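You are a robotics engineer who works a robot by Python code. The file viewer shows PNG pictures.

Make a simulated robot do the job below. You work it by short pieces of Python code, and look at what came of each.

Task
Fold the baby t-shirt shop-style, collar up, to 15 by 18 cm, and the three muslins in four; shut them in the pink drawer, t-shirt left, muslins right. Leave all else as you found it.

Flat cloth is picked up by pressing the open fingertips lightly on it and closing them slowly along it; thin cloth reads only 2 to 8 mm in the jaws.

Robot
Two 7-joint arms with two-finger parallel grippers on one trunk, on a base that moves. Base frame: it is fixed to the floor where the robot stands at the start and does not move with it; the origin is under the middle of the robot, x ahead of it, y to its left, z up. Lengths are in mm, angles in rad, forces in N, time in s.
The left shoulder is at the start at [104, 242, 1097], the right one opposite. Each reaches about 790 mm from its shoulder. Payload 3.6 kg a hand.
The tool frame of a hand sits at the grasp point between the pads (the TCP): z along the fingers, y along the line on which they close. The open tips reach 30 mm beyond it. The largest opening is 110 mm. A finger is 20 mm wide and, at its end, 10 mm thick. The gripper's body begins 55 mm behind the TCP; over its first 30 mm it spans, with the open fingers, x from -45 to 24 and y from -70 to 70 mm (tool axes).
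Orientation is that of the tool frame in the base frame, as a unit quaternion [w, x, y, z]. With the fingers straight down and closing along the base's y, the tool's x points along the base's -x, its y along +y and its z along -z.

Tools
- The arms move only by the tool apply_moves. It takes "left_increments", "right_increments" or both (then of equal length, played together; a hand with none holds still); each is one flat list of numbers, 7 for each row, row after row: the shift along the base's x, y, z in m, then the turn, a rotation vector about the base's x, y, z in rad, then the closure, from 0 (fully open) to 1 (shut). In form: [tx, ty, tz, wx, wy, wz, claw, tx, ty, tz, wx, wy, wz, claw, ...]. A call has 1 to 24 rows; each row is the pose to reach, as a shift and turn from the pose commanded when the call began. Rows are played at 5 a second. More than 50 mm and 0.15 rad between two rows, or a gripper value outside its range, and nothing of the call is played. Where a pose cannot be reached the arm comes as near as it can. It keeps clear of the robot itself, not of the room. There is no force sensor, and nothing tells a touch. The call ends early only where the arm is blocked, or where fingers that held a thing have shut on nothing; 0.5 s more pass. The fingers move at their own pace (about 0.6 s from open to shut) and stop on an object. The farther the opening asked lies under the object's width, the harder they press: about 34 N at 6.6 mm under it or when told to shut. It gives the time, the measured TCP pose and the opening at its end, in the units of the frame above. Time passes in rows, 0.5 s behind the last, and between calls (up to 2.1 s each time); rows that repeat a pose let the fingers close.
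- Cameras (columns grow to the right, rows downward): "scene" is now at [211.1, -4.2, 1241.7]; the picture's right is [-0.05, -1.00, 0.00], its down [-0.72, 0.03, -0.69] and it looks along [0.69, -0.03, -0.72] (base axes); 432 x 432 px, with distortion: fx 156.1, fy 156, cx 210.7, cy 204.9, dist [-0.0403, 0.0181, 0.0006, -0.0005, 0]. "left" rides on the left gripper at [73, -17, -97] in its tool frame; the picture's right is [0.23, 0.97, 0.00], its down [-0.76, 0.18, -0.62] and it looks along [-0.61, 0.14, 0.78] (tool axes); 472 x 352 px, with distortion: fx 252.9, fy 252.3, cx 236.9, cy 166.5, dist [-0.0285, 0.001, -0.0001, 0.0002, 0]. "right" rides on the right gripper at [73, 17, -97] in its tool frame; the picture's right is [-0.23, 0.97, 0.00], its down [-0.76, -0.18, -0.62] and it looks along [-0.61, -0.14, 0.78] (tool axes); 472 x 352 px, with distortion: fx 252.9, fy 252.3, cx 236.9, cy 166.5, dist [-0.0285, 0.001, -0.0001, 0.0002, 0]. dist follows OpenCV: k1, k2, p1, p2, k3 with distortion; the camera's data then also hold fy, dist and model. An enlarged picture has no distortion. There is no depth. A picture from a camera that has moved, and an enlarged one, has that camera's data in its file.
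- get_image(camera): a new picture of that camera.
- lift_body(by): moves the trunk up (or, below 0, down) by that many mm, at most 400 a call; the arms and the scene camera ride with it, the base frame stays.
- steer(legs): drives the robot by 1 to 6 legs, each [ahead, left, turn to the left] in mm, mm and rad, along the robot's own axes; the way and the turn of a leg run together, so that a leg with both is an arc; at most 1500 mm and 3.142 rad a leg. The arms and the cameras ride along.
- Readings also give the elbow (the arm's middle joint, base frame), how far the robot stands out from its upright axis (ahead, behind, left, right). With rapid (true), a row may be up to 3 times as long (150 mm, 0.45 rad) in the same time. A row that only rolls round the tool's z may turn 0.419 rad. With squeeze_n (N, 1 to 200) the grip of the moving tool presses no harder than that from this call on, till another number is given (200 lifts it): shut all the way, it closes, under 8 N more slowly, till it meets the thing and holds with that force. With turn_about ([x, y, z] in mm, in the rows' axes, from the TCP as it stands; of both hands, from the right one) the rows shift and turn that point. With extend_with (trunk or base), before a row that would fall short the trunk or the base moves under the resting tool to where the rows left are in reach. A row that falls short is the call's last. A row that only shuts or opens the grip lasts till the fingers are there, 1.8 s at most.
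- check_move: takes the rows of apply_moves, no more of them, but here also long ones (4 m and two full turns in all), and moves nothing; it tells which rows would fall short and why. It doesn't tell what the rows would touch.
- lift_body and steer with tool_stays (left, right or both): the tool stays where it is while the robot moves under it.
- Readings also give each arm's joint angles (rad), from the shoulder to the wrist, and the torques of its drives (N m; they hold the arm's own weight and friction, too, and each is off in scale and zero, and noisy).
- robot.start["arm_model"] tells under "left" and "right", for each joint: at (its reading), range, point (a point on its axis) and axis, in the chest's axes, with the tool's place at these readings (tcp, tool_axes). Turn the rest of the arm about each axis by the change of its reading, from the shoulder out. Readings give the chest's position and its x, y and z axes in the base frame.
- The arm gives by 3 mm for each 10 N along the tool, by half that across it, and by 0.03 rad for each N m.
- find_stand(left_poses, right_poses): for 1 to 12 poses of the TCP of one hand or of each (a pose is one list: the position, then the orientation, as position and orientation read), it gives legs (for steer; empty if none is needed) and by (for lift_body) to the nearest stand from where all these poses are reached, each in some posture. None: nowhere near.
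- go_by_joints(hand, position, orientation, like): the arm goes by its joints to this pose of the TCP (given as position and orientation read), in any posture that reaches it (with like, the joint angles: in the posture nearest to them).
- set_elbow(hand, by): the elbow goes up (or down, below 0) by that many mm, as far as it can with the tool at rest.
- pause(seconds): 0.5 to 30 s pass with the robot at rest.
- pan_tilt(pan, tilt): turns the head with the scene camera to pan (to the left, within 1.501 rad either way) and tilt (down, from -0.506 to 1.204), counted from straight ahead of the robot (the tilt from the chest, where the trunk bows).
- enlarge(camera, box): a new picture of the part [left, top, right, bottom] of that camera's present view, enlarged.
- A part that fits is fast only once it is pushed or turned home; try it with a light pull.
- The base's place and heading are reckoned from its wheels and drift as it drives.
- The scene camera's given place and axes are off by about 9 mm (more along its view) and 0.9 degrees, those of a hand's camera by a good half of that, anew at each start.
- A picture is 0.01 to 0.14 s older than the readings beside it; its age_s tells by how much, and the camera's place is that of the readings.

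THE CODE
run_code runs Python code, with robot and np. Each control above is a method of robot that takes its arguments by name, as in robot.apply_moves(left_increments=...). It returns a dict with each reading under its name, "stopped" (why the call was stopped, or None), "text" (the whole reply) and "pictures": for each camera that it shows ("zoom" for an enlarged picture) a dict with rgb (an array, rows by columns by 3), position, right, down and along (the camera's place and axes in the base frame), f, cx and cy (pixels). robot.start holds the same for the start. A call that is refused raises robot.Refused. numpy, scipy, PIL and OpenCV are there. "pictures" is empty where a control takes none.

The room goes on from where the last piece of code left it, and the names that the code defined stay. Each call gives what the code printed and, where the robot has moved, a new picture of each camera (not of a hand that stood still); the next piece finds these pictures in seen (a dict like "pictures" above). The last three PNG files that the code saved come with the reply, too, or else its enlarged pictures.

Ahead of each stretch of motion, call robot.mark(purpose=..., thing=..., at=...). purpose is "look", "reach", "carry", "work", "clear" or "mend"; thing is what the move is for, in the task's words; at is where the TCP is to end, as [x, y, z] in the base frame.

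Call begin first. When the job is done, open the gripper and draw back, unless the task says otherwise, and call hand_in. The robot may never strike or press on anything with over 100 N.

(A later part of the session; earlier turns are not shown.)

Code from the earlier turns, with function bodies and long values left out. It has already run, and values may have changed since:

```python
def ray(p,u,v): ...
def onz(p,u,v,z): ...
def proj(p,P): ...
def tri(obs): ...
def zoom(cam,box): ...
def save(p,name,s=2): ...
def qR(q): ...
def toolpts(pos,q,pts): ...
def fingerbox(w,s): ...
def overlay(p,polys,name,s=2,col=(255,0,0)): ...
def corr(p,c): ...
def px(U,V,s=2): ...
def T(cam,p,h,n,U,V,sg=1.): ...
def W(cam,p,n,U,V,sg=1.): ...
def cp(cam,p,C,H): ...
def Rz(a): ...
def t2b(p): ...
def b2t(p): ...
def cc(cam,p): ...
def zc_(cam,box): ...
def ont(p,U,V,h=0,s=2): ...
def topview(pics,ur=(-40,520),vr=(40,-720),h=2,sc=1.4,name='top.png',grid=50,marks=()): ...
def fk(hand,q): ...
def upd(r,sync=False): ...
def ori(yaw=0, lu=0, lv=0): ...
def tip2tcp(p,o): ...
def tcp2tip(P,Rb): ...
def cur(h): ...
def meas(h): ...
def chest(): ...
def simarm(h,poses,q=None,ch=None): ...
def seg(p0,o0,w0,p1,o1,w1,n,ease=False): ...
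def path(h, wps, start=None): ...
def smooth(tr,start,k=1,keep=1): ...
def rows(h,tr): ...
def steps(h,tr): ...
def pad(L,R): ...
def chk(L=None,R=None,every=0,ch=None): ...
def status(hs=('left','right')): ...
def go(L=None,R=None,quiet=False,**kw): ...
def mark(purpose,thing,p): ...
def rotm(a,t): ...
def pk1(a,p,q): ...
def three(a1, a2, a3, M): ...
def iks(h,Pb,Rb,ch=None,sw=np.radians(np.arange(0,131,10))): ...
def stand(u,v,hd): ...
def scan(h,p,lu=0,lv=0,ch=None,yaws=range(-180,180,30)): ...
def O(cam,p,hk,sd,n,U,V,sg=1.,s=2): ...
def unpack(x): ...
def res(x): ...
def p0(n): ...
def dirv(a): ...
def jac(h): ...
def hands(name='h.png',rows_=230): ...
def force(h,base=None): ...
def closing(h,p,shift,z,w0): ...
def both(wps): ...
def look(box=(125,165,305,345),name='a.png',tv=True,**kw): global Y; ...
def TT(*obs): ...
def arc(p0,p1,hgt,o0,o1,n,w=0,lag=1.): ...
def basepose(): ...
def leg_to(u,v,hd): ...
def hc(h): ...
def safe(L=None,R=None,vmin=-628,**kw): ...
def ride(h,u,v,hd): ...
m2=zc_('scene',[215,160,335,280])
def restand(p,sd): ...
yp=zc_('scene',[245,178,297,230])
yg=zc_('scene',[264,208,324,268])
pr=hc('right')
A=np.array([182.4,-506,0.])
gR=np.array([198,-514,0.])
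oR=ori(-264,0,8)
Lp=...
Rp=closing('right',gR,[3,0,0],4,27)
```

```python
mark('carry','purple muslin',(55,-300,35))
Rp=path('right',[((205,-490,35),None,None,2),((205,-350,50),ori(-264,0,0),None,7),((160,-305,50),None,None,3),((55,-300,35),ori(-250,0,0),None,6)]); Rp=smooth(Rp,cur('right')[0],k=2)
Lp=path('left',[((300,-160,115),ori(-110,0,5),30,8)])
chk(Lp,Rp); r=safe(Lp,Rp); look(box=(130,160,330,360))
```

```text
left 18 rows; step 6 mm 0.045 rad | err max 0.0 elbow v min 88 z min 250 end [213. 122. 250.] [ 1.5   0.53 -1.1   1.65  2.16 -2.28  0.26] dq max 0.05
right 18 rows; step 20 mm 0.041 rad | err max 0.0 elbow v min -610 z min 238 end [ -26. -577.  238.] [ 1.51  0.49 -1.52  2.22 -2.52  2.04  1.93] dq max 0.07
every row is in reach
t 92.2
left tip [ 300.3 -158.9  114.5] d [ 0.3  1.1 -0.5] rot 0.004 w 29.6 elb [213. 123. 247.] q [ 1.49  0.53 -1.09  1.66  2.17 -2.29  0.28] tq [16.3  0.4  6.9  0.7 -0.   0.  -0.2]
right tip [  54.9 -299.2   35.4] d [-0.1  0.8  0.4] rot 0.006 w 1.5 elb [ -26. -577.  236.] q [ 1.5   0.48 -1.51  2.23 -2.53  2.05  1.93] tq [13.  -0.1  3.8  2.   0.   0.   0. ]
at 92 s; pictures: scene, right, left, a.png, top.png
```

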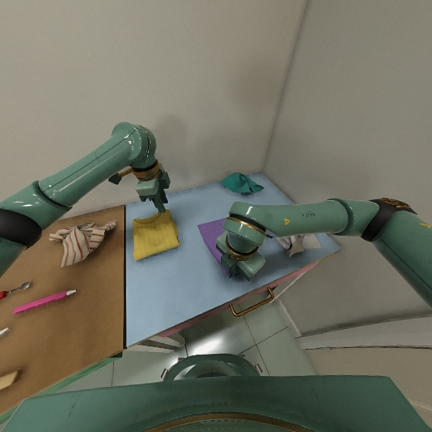

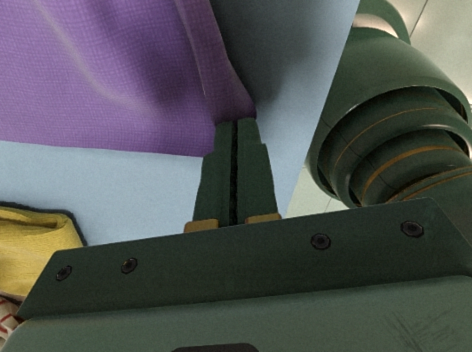

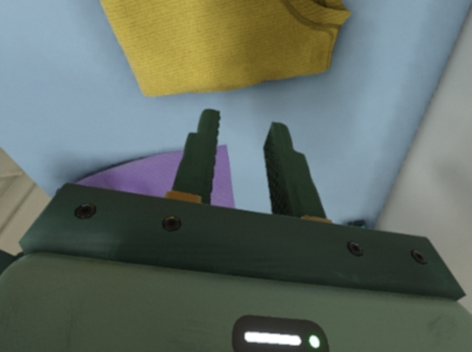

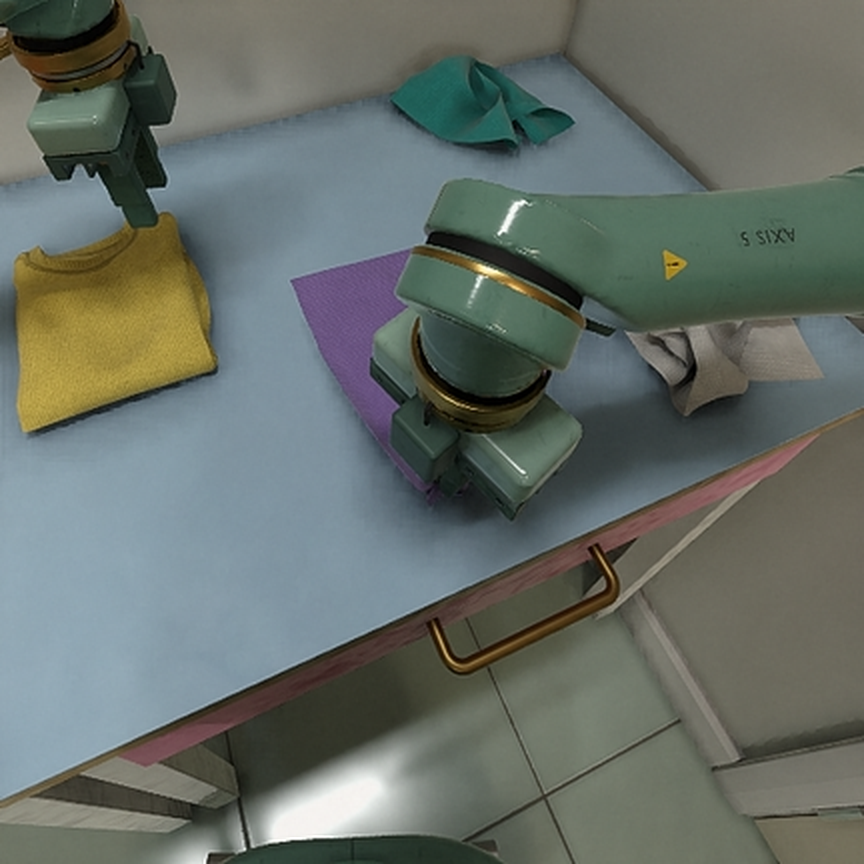

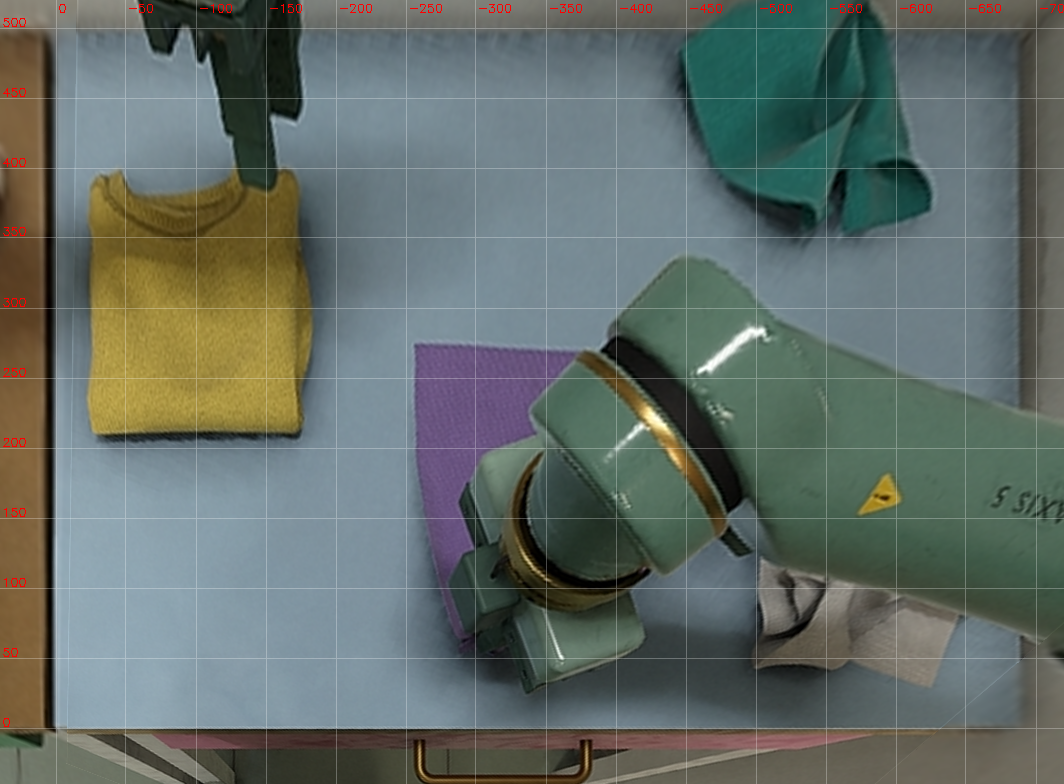

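```python
pl=hc('left'); print(ont(pl,226.5,145,1,1), ont(Y,291,281,1))
gL=np.array([258.5,-268,0.]); oL=ori(-91)
Lp=path('left',[(gL+[5,12,55],oL,27,5),(gL+[0,0,14],None,None,3),(gL+[0,0,2],None,None,2)]); Lp=smooth(Lp,cur('left')[0],keep=3)
mark('reach','purple muslin',gL)
r=safe(Lp); save(hc('left'),'a.png')
```

```text
[ 275.3 -257.     1. ] [ 273.2 -257.     1. ]
t 94.5
left tip [ 258.7 -267.6    5. ] d [0.2 0.4 3. ] rot 0.003 w 26.3 elb [192.  12. 202.] q [ 1.38  0.17 -1.26  1.35  1.83 -2.1   0.55] tq [12.6 -2.2  4.6  0.8 -0.   0.3 -0.1]
at 95 s; pictures: scene, left, a.png
```

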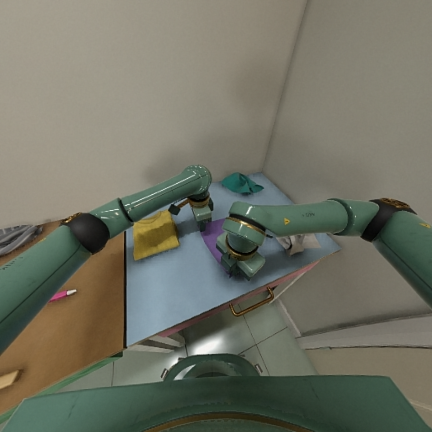

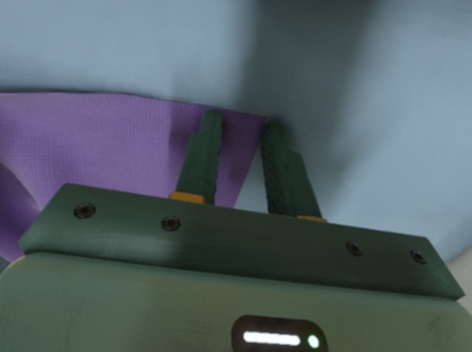

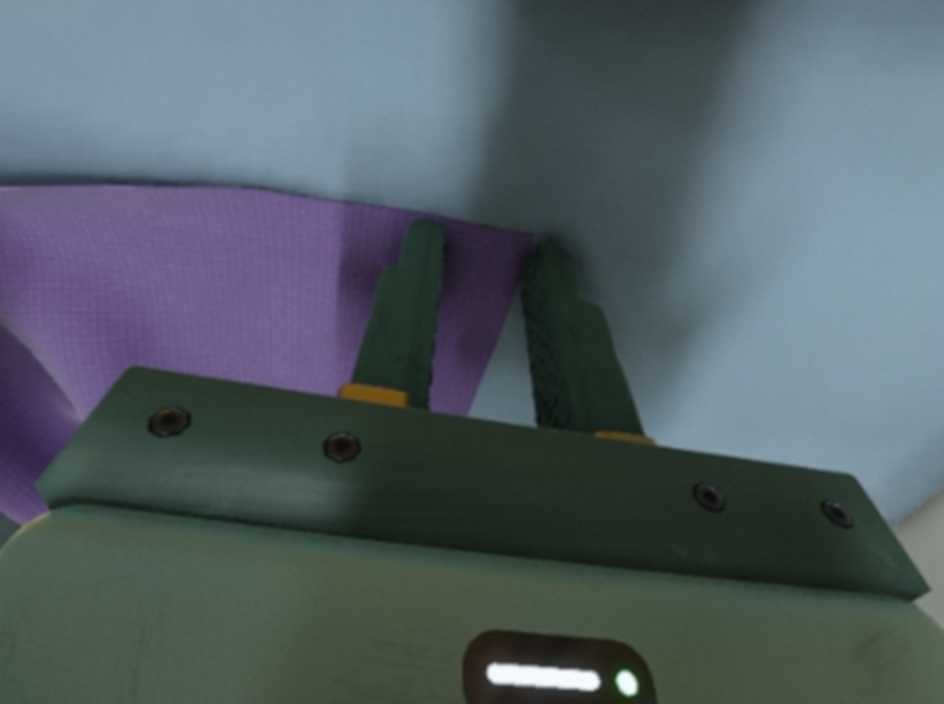

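```python
mark('work','purple muslin',gL)
r=go(closing('left',gL,[-4,0,0],2,27)); save(hc('left'),'a.png'); print(np.linalg.norm(meas('left')[0]-meas('right')[0]))
```

```text
t 96.4
left tip [ 254.8 -268.6    5.2] d [ 0.3 -0.6  3.2] rot 0.006 w 1.5 elb [192.  14. 202.] q [ 1.38  0.17 -1.26  1.38  1.83 -2.1   0.56] tq [12.  -0.3  3.7  1.2 -0.2 -0.  -0.1]
204.09827808732211
at 96 s; pictures: scene, left, a.png
```

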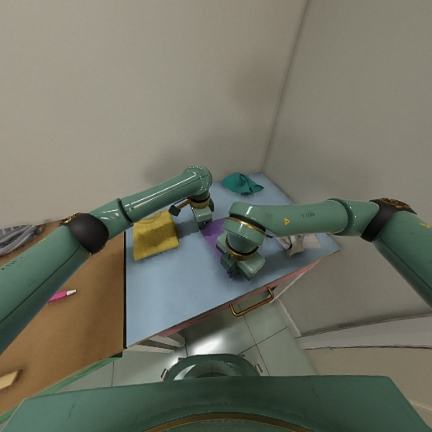

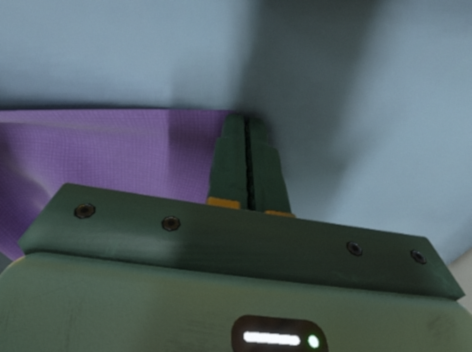

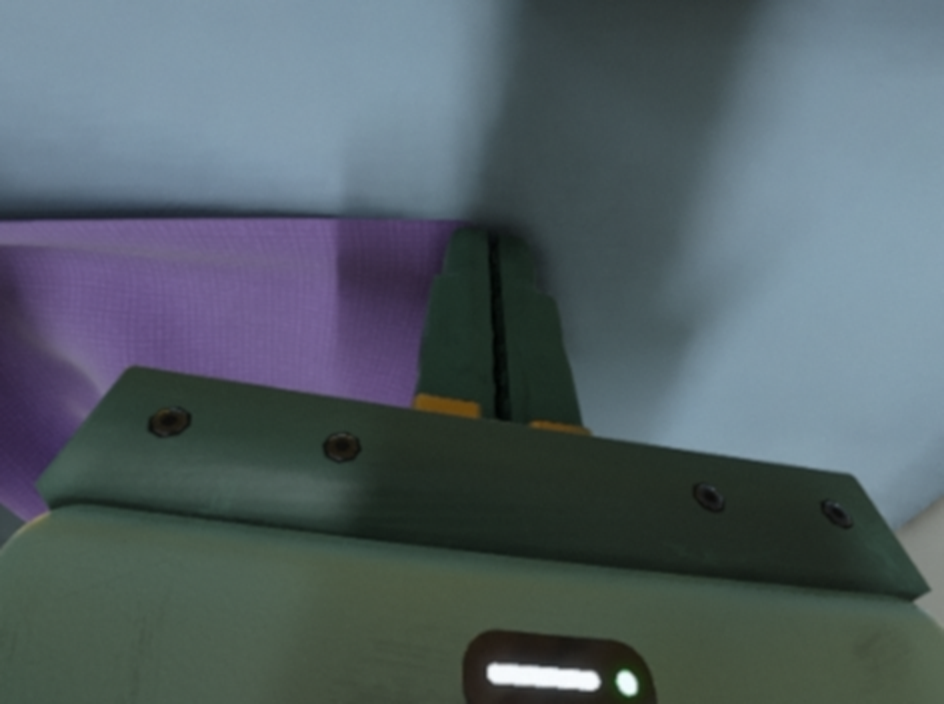

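```python
uL,uR=292.,88.
mark('carry','purple muslin',(uL,-200,265))
Lp=path('left',[((262,-262,40),None,None,2),((uL-6,-235,160),ori(-90,0,6),None,6),((uL,-200,265),ori(-90,-8,20),None,6)]); Lp=smooth(Lp,cur('left')[0])
Rp=path('right',[((60,-290,55),None,None,2),((uR-6,-245,160),ori(-265,0,-3),None,6),((uR,-200,265),ori(-270,0,-12),None,6)]); Rp=smooth(Rp,cur('right')[0])
print([round(np.linalg.norm(a[0]-b[0])) for a,b in zip(Lp,Rp)])
chk(Lp,Rp,every=3)
```

```text
[204, 204, 204, 204, 204, 204, 204, 204, 204, 204, 204, 204, 204, 204]
left 14 rows; step 21 mm 0.047 rad | err max 0.0 elbow v min 16 z min 211 end [222. 120. 320.] [ 1.74  0.53 -1.    1.73  2.25 -2.19  0.68] dq max 0.06
    [ 258. -265.   21.] [ 1.41  0.18 -1.26  1.39  1.88 -2.13  0.59] [196.  16. 211.] 0.0
    [ 270. -253.   80.] [ 1.52  0.25 -1.23  1.45  2.03 -2.19  0.65] [210.  33. 245.] 0.0
    [ 282. -240.  140.] [ 1.63  0.31 -1.19  1.49  2.18 -2.24  0.68] [220.  51. 279.] 0.0
    [ 288. -223.  195.] [ 1.7   0.41 -1.13  1.59  2.23 -2.23  0.69] [224.  80. 302.] 0.0
    [ 291. -206.  248.] [ 1.73  0.5  -1.03  1.7   2.24 -2.2   0.69] [223. 111. 316.] 0.0
right 14 rows; step 19 mm 0.044 rad | err max 0.0 elbow v min -573 z min 241 end [  42. -493.  338.] [ 1.81  0.14 -1.04  1.92 -2.24  2.36  2.19] dq max 0.04
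    [  58. -295.   45.] [ 1.52  0.47 -1.5   2.22 -2.51  2.07  1.92] [ -20. -573.  241.] 0.0
    [  67. -275.   90.] [ 1.59  0.39 -1.41  2.18 -2.44  2.16  1.99] [  -0. -556.  261.] 0.0
    [  78. -252.  142.] [ 1.66  0.3  -1.3   2.11 -2.38  2.25  2.09] [  19. -535.  286.] 0.0
    [  84. -230.  195.] [ 1.73  0.23 -1.18  2.04 -2.31  2.31  2.14] [  31. -517.  308.] 0.0
    [  87. -208.  248.] [ 1.79  0.16 -1.07  1.95 -2.25  2.35  2.18] [  39. -500.  330.] 0.0
every row is in reach
at 96 s; pictures: scene
```

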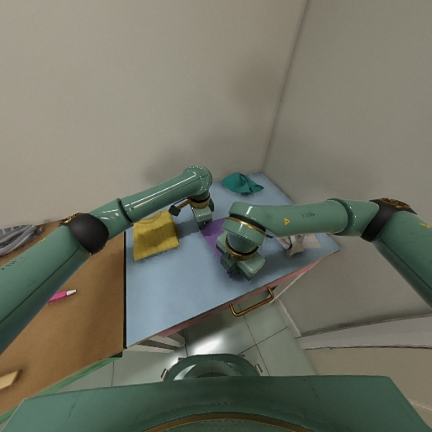

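```python
Lp=path('left',[((262,-262,40),None,None,2),((uL-6,-235,160),ori(-90,0,6),None,6),((uL,-200,265),ori(-90,0,14),None,6)]); Lp=smooth(Lp,cur('left')[0])
r=safe(Lp,Rp); look(box=(110,120,330,340),tv=False); hands(rows_=240)
```

```text
t 99.7
left tip [ 291.8 -198.7  265. ] d [-0.2  1.3  0. ] rot 0.007 w 1.5 elb [223. 100. 346.] q [ 1.85  0.47 -1.11  1.54  2.47 -2.28  0.69] tq [15.6 -0.8  6.4 -0.8  0.   0.1 -0. ]
right tip [  88.7 -199.7  265.3] d [0.7 0.3 0.3] rot 0.007 w 1.5 elb [  43. -493.  341.] q [ 1.83  0.14 -1.05  1.92 -2.22  2.35  2.21] tq [13.1  0.9  3.9 -0.5 -0.1 -0.1  0.2]
at 100 s; pictures: scene, right, left, a.png, h.png
```

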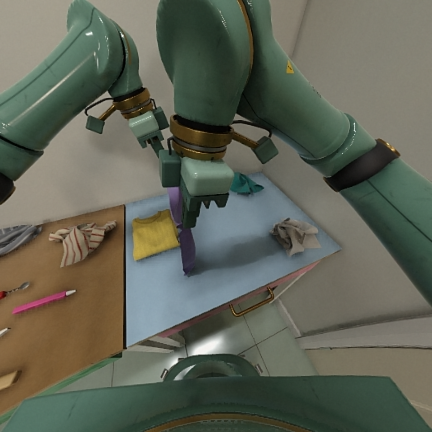

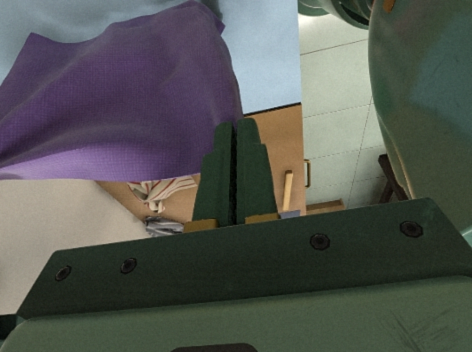

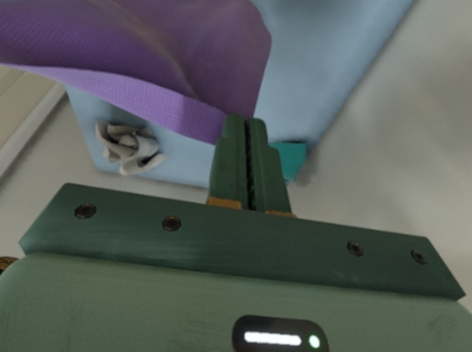

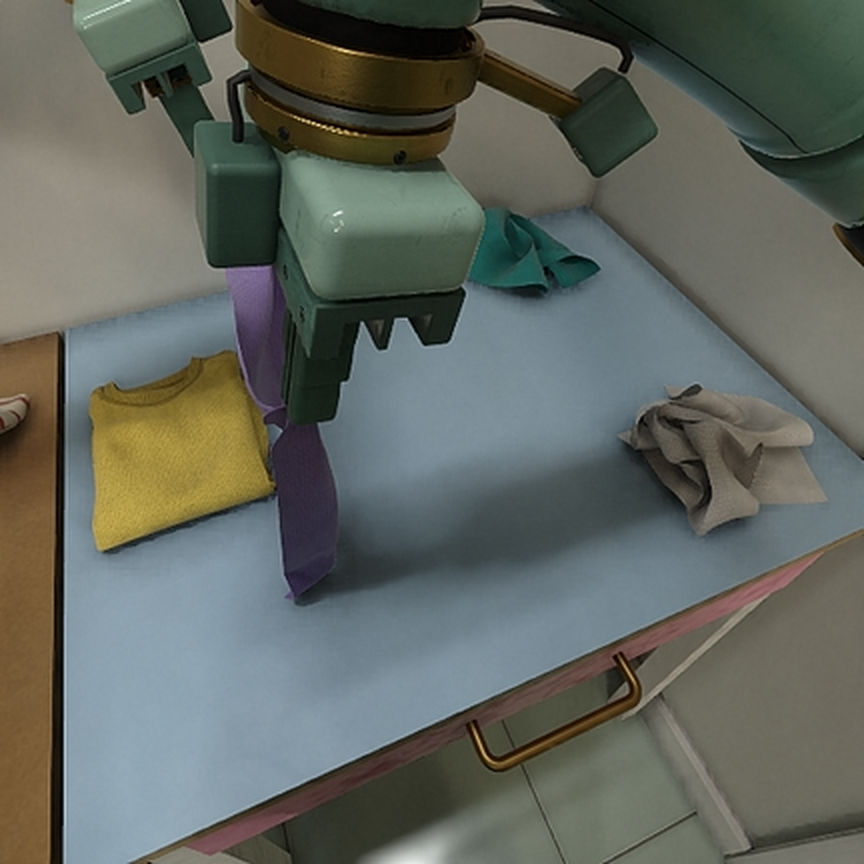

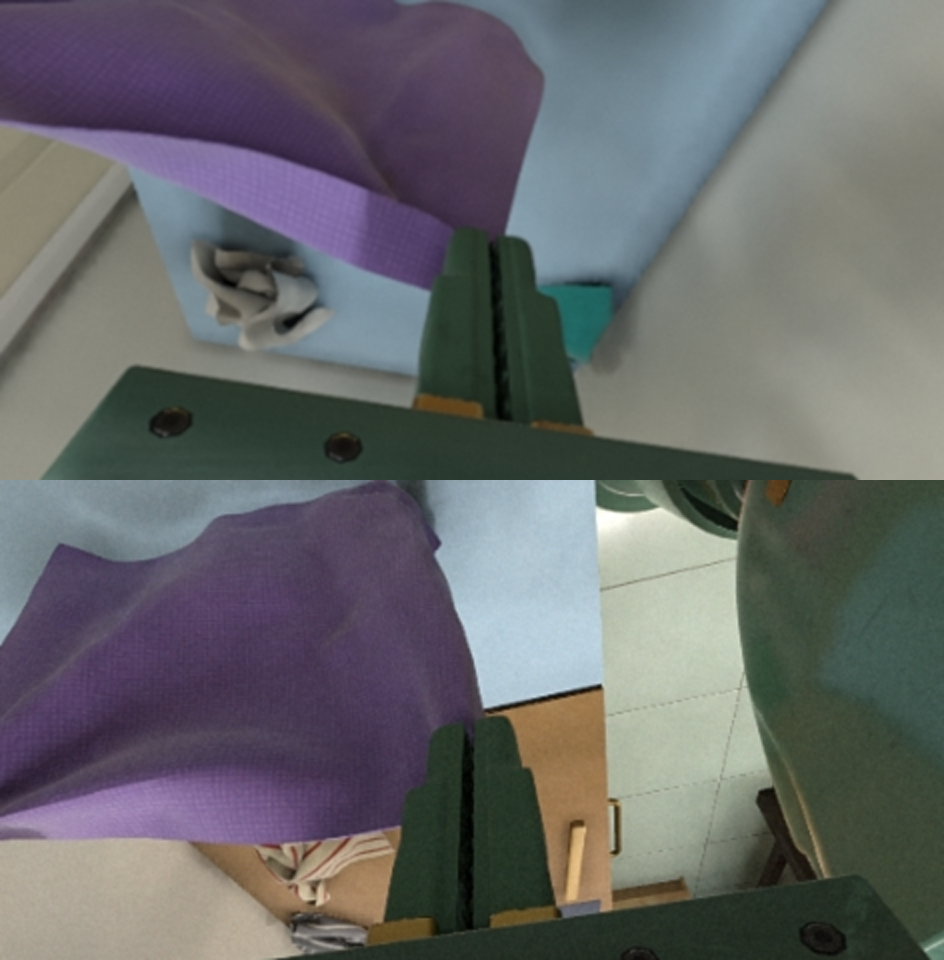

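```python
pl=hc('left');pr=hc('right')
print('near',TT((Y,288,597),(pr,440,545-480)))
print('far',TT((pl,543,75),(pr,60,544-480)),TT((pl,440,2),(pr,60,544-480)))
ys=zc_('scene',[160,205,230,285]); save(ys,'a.png')
yr=zc_('right',[0,0,250,186]); save(yr,'b.png')
yl=zc_('left',[70,0,320,186]); save(yl,'c.png')
```

```text
near (array([ 110.5, -164.1,   19.8]), [0.0, 0.0])
far (array([ 329.9, -234.9,   47.5]), [0.1, 0.1]) (array([ 276.4, -221.1,   87.5]), [29.3, 29.3])
at 102 s; pictures: a.png, b.png, c.png
```

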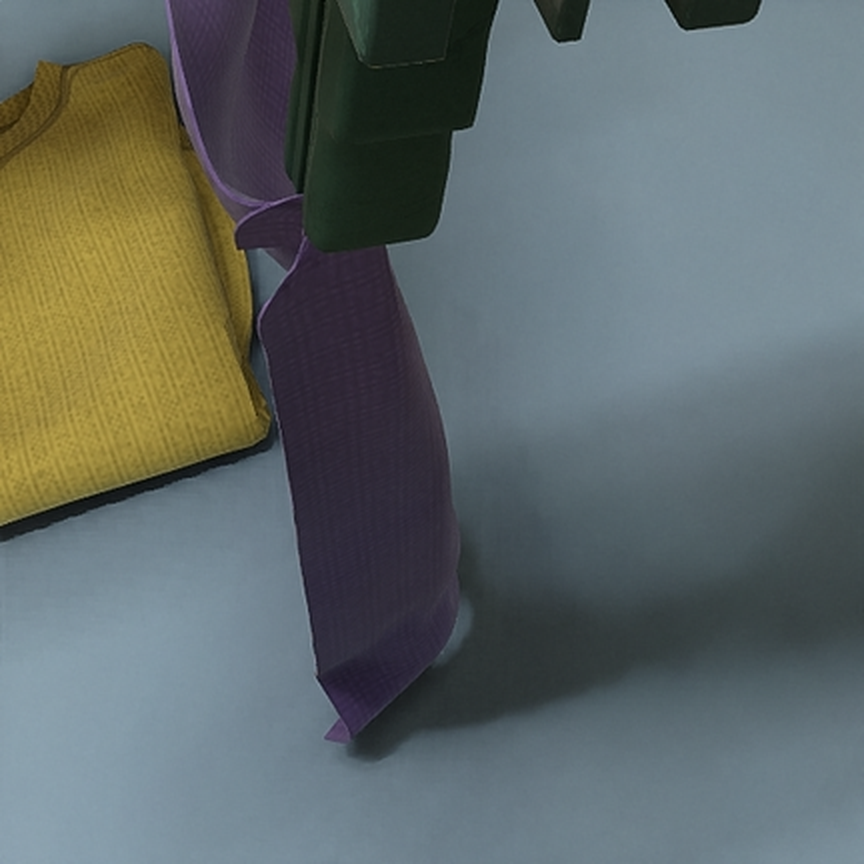

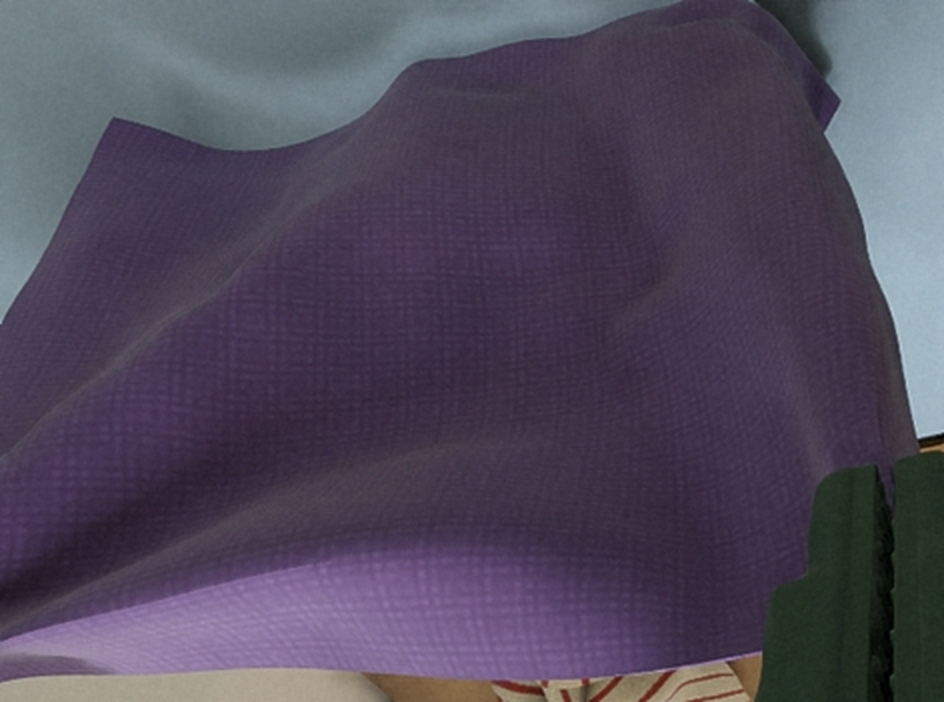

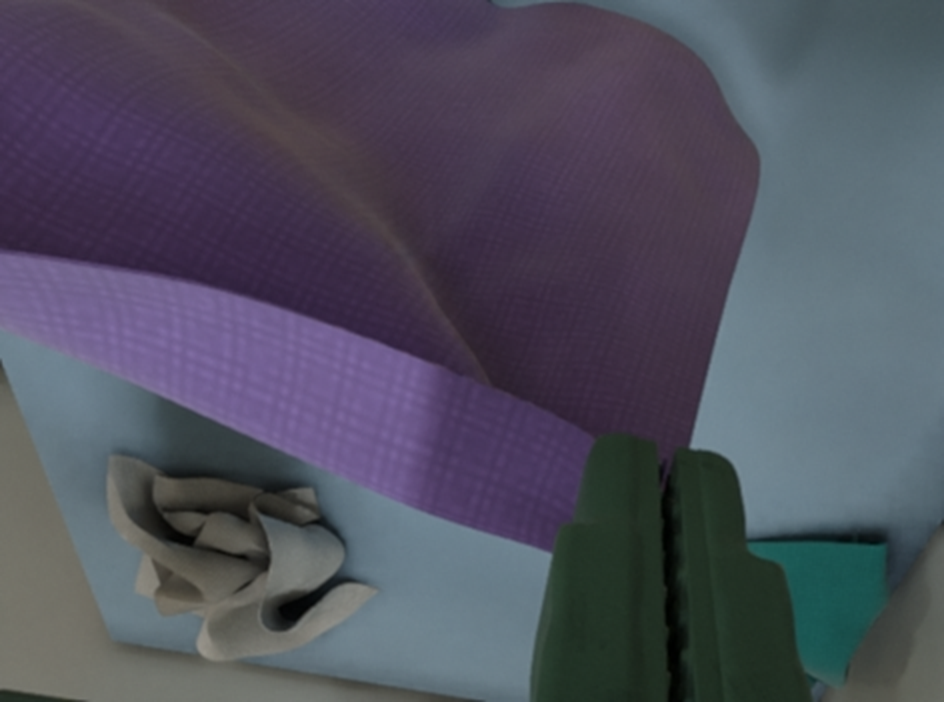

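```python
uL,uR=288.,80.
mark('work','purple muslin',(uL,-375,115))
Lp=path('left',[((uL,-212,235),None,None,2),((uL,-295,175),ori(-90,0,10),None,5),((uL,-375,115),ori(-90,0,10),None,5)]); Lp=smooth(Lp,cur('left')[0])
Rp=path('right',[((uR,-212,235),ori(-270,0,-8),None,2),((uR,-295,175),ori(-270,0,2),None,5),((uR,-375,115),ori(-270,0,8),None,5)]); Rp=smooth(Rp,cur('right')[0])
chk(Lp,Rp); r=safe(Lp,Rp); look(box=(140,170,300,330)); hands(rows_=240)
```

```text
left 12 rows; step 21 mm 0.014 rad | err max 0.0 elbow v min -75 z min 275 end [178. -75. 275.] [ 1.62 -0.12 -1.12  0.92  1.84 -2.02  0.38] dq max 0.10
right 12 rows; step 20 mm 0.035 rad | err max 0.0 elbow v min -607 z min 305 end [ -38. -607.  305.] [ 1.74  0.6  -1.45  2.19 -2.44  2.26  2.  ] dq max 0.05
every row is in reach
t 105.0
left tip [ 287.8 -373.6  114. ] d [-0.2  1.4 -1. ] rot 0.005 w 1.5 elb [179. -74. 275.] q [ 1.62 -0.11 -1.13  0.92  1.85 -2.02  0.38] tq [17.2 -1.2  5.   2.4  0.   0.2 -0.1]
right tip [  79.6 -374.8  115.5] d [-0.4  0.2  0.5] rot 0.005 w 1.5 elb [ -38. -607.  305.] q [ 1.74  0.6  -1.45  2.19 -2.44  2.27  2.  ] tq [13.6  0.8  4.   0.4 -0.2  0.   0.2]
at 105 s; pictures: scene, right, left, a.png, top.png, h.png
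```

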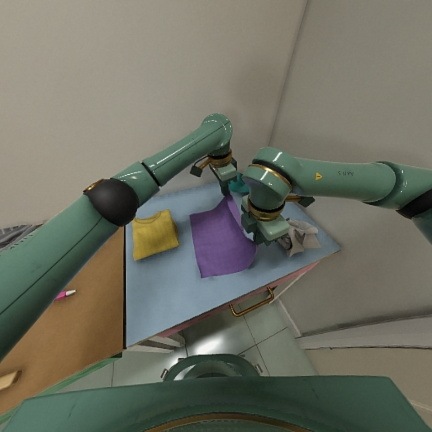

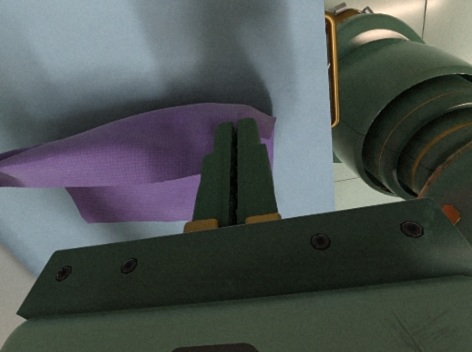

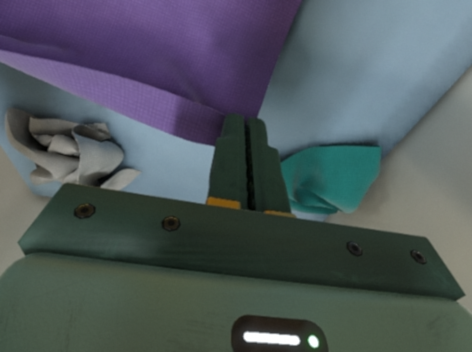

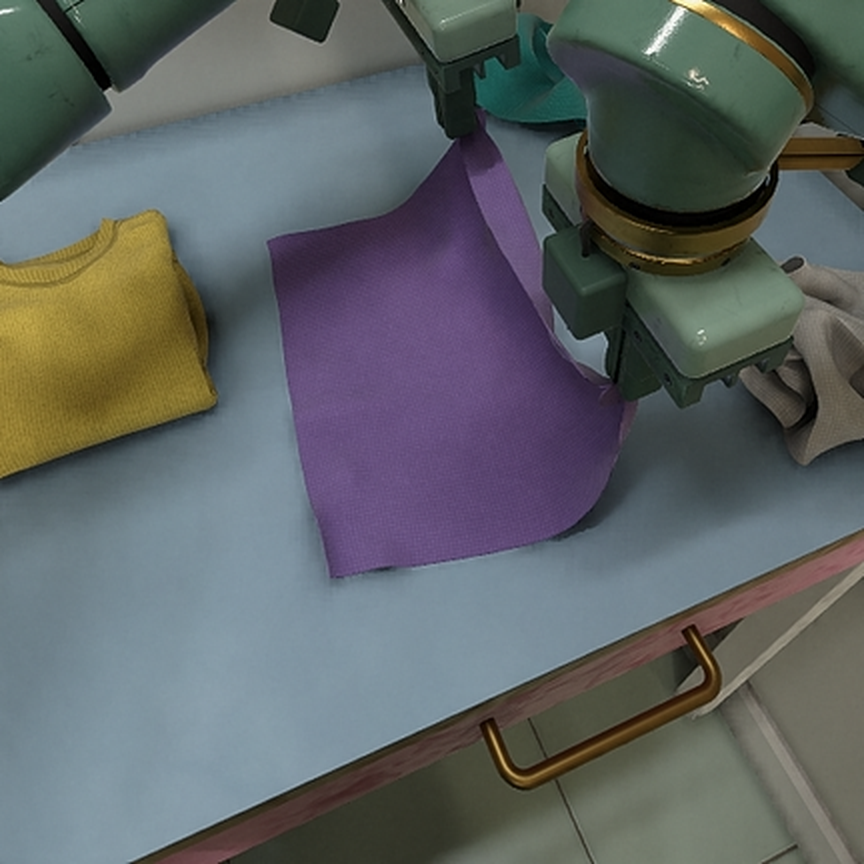

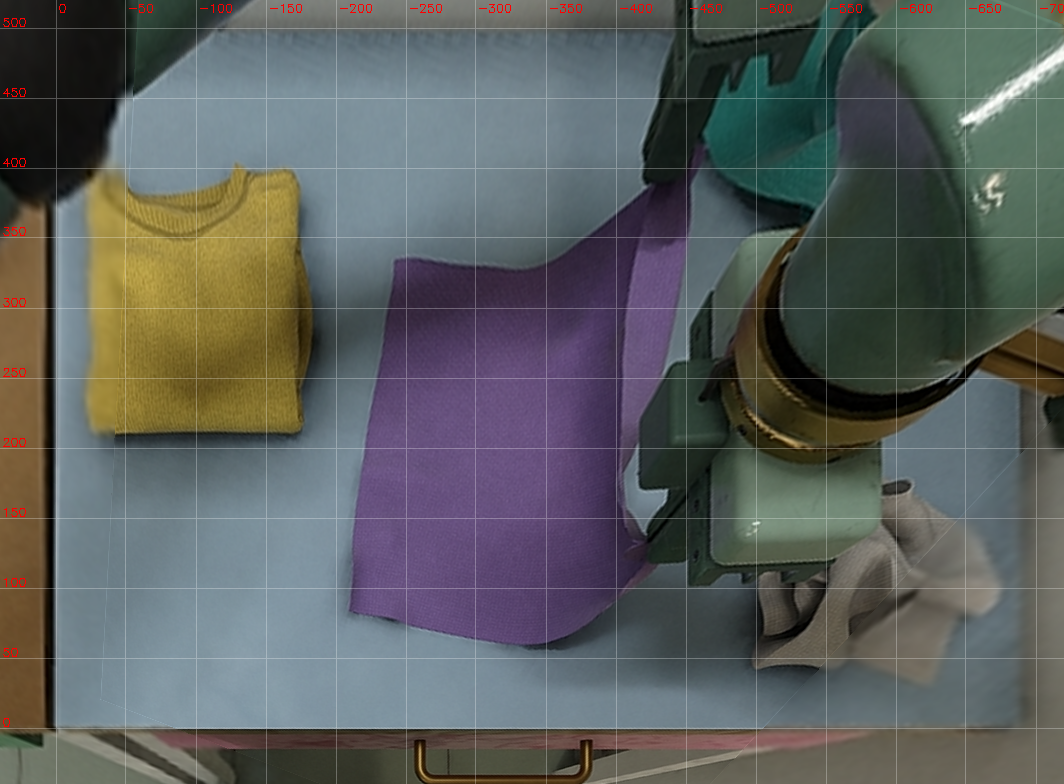

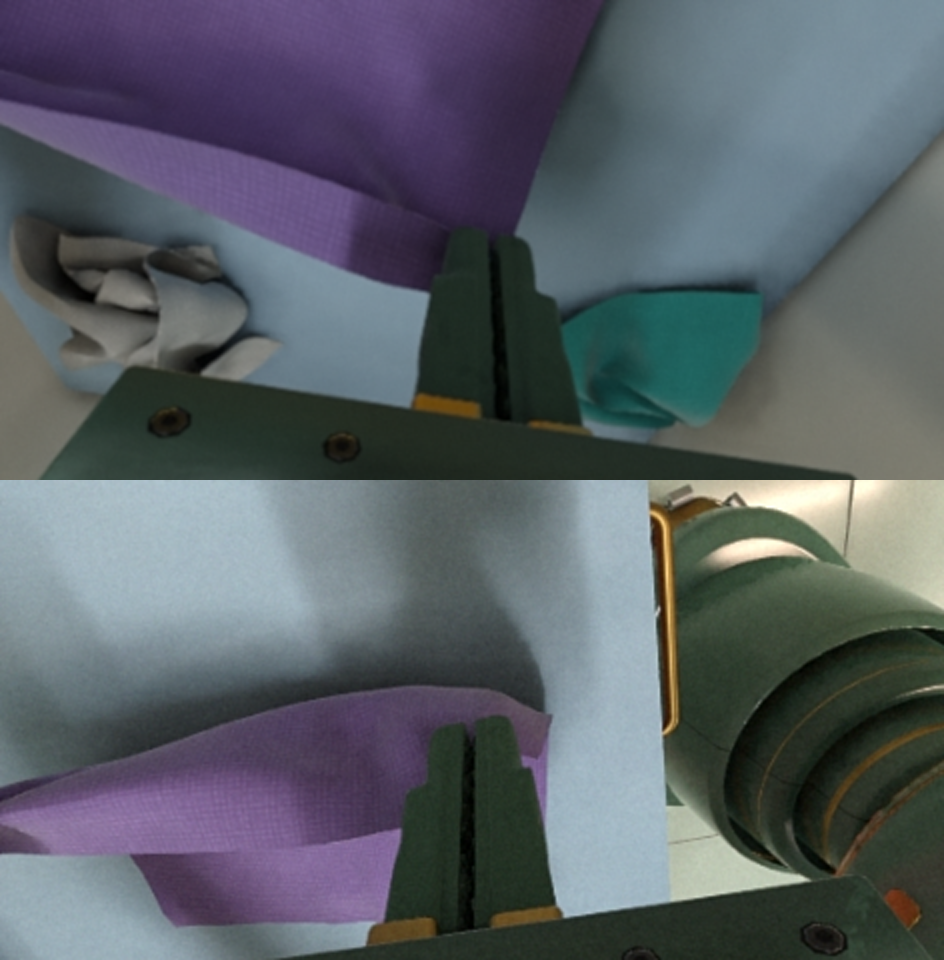

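```python
D_=np.array([83,-209,0.]);C_=np.array([335,-241,0.]); e1=(C_-D_)/np.linalg.norm(C_-D_); e2=np.array([e1[1],-e1[0],0])
tL=C_-23*e1+12*e2; tR=D_+23*e1+14*e2; print(tL,tR)
def backpath(h,t,yaw,zend=14):
    p=path(h,[(t+68*e2+[0,0,85],ori(yaw,0,6),None,5),(t+18*e2+[0,0,38],ori(yaw,0,6),None,4),(t+3*e2+[0,0,zend],None,None,3,'e')]); return smooth(p,cur(h)[0],k=2)
Lp=backpath('left',tL,-97); Rp=backpath('right',tR,-277)
mark('work','purple muslin',tL+[0,0,14])
chk(Lp,Rp); r=safe(Lp,Rp); look(box=(140,170,300,330)); hands(rows_=240)
```

```text
[ 310.672 -250.007    0.   ] [ 104.053 -225.786    0.   ]
left 12 rows; step 17 mm 0.028 rad | err max 0.1 elbow v min -66 z min 201 end [197.  35. 201.] [ 1.37  0.24 -1.15  1.29  1.76 -1.99  0.23] dq max 0.05
right 12 rows; step 17 mm 0.025 rad | err max 0.1 elbow v min -596 z min 221 end [  29. -485.  221.] [ 1.48  0.14 -1.56  1.89 -2.66  2.17  2.34] dq max 0.05
every row is in reach
t 108.3
left tip [ 310.4 -252.4   13.3] d [ 0.1  0.6 -0.7] rot 0.007 w 1.5 elb [195.  34. 199.] q [ 1.36  0.23 -1.12  1.29  1.76 -2.01  0.22] tq [16.8 -1.2  5.8  2.3  0.   0.1 -0. ]
right tip [ 103.6 -228.3   14.5] d [-0.1  0.4  0.5] rot 0.007 w 1.5 elb [  33. -486.  238.] q [ 1.54  0.14 -1.61  1.89 -2.56  2.08  2.41] tq [13.5 -0.4  4.4  2.6 -0.  -0.   0.2]
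at 108 s; pictures: scene, right, left, a.png, top.png, h.png
```

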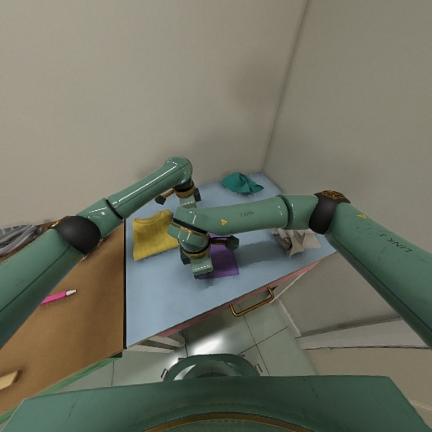

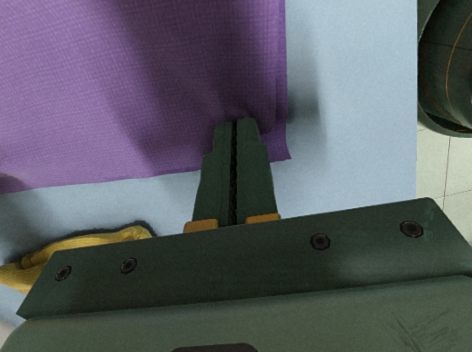

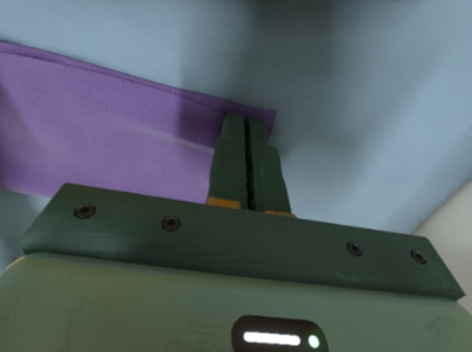

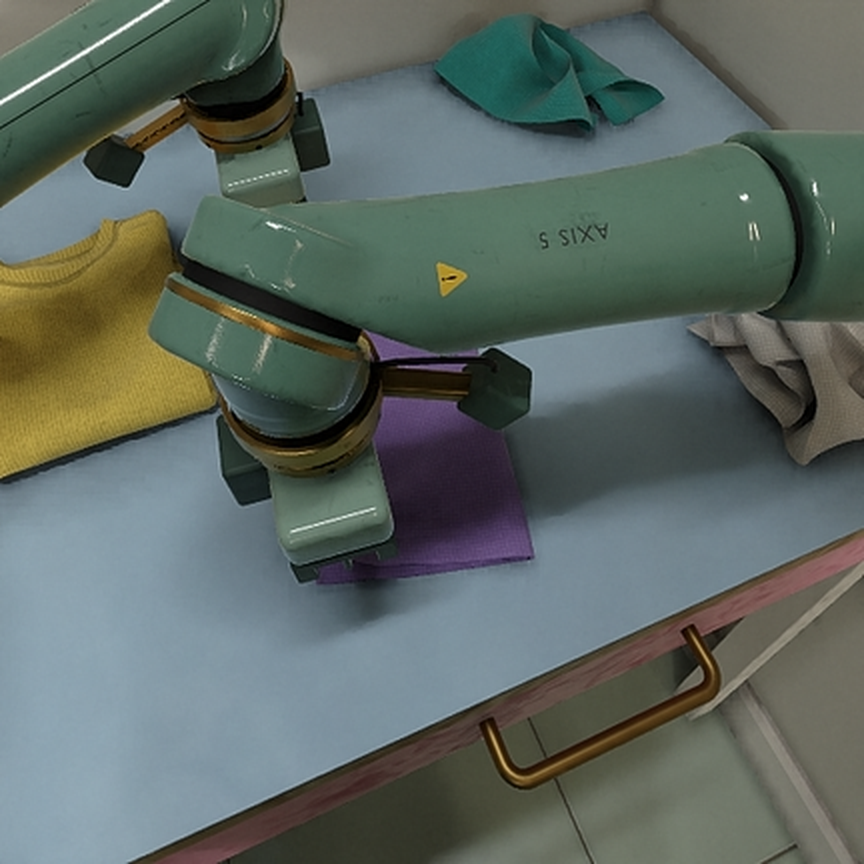

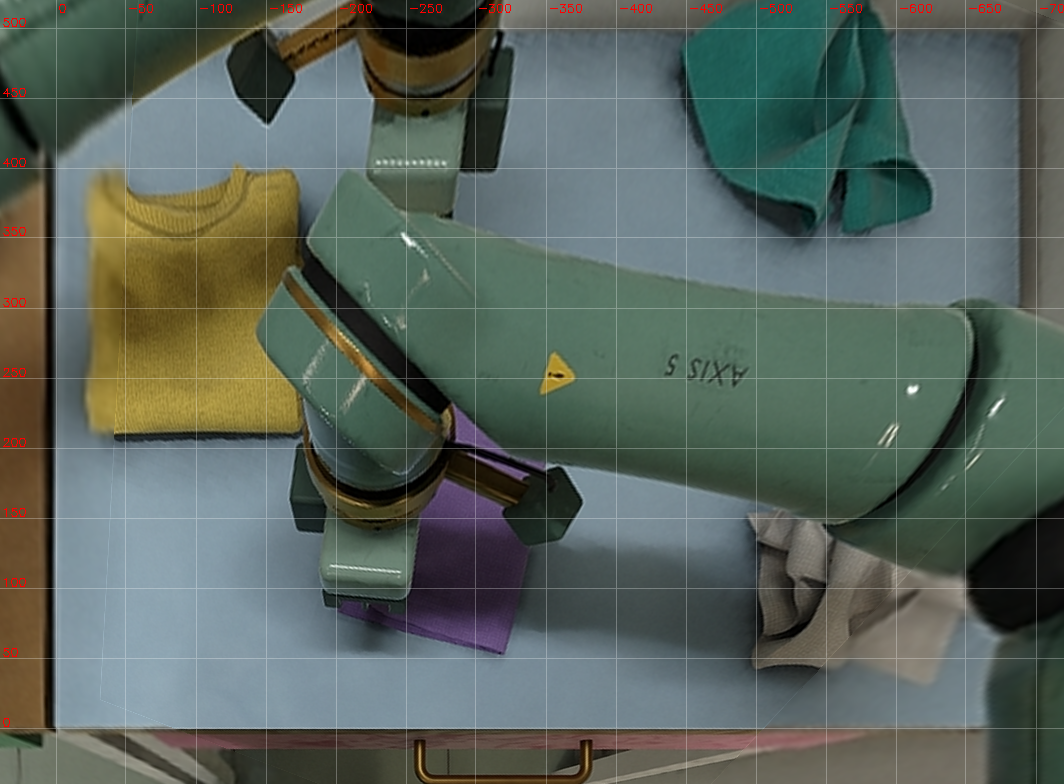

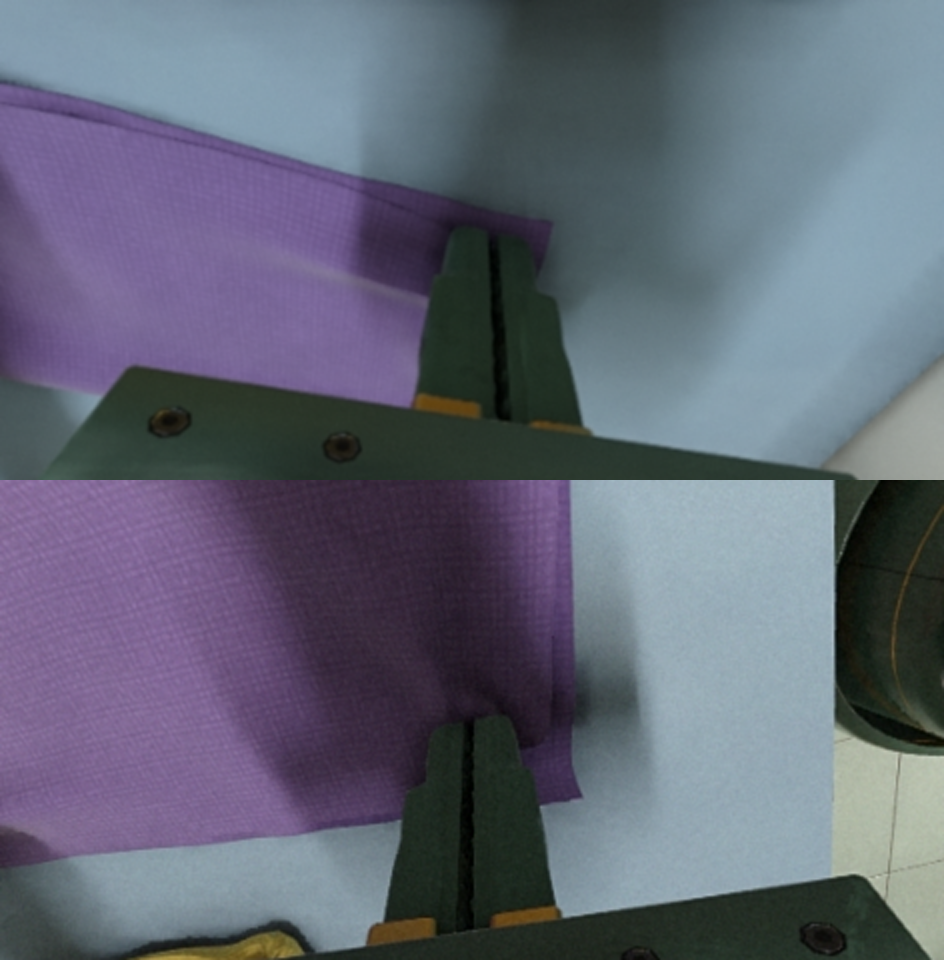

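```python
mark('clear','purple muslin',(290,-365,60))
pL=cur('left')[0]+[0,3,-3.5]; pR=cur('right')[0]+[-3,4,-3]
Lp=path('left',[(pL,None,None,1),(pL,None,27,3),(pL+[0,0,30],None,None,2),(pL+[2,4,45],ori(-97,0,13),None,3)])
Rp=path('right',[(pR,None,None,1),(pR,None,27,3),(pR+[0,0,35],None,None,2),((170,-350,70),ori(-277,0,-3),None,5),((275,-365,60),ori(-277,0,-9),None,4)])
Rp=Rp[:6]+smooth(Rp[6:],Rp[5][0],k=2)
chk(Lp,Rp); r=safe(Lp,Rp); look(box=(160,185,280,305),ur=(20,380),vr=(-150,-450),sc=2.5,grid=20); hands(rows_=240)
```

```text
left 15 rows; step 15 mm 0.041 rad | err max 0.0 elbow v min 36 z min 196 end [201.  63. 205.] [ 1.37  0.33 -1.05  1.43  1.81 -1.99  0.23] dq max 0.04
right 15 rows; step 30 mm 0.031 rad | err max 0.1 elbow v min -574 z min 235 end [  18. -532.  270.] [ 1.62  0.29 -1.4   1.22 -2.24  1.86  1.68] dq max 0.17
every row is in reach
t 112.1
left tip [ 313.  -245.6   54.9] d [ 0.7  0.4 -0.6] rot 0.006 w 27.4 elb [202.  63. 206.] q [ 1.37  0.33 -1.06  1.43  1.82 -2.    0.24] tq [16.5 -0.4  6.5  1.9  0.   0.2 -0.1]
right tip [ 275.5 -365.    60. ] d [0.5 0.  0. ] rot 0.010 w 27.0 elb [  20. -530.  272.] q [ 1.63  0.29 -1.41  1.22 -2.23  1.86  1.68] tq [18.2  0.5  4.1  2.   0.  -0.1  0.2]
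at 112 s; pictures: scene, right, left, a.png, top.png, h.png
```

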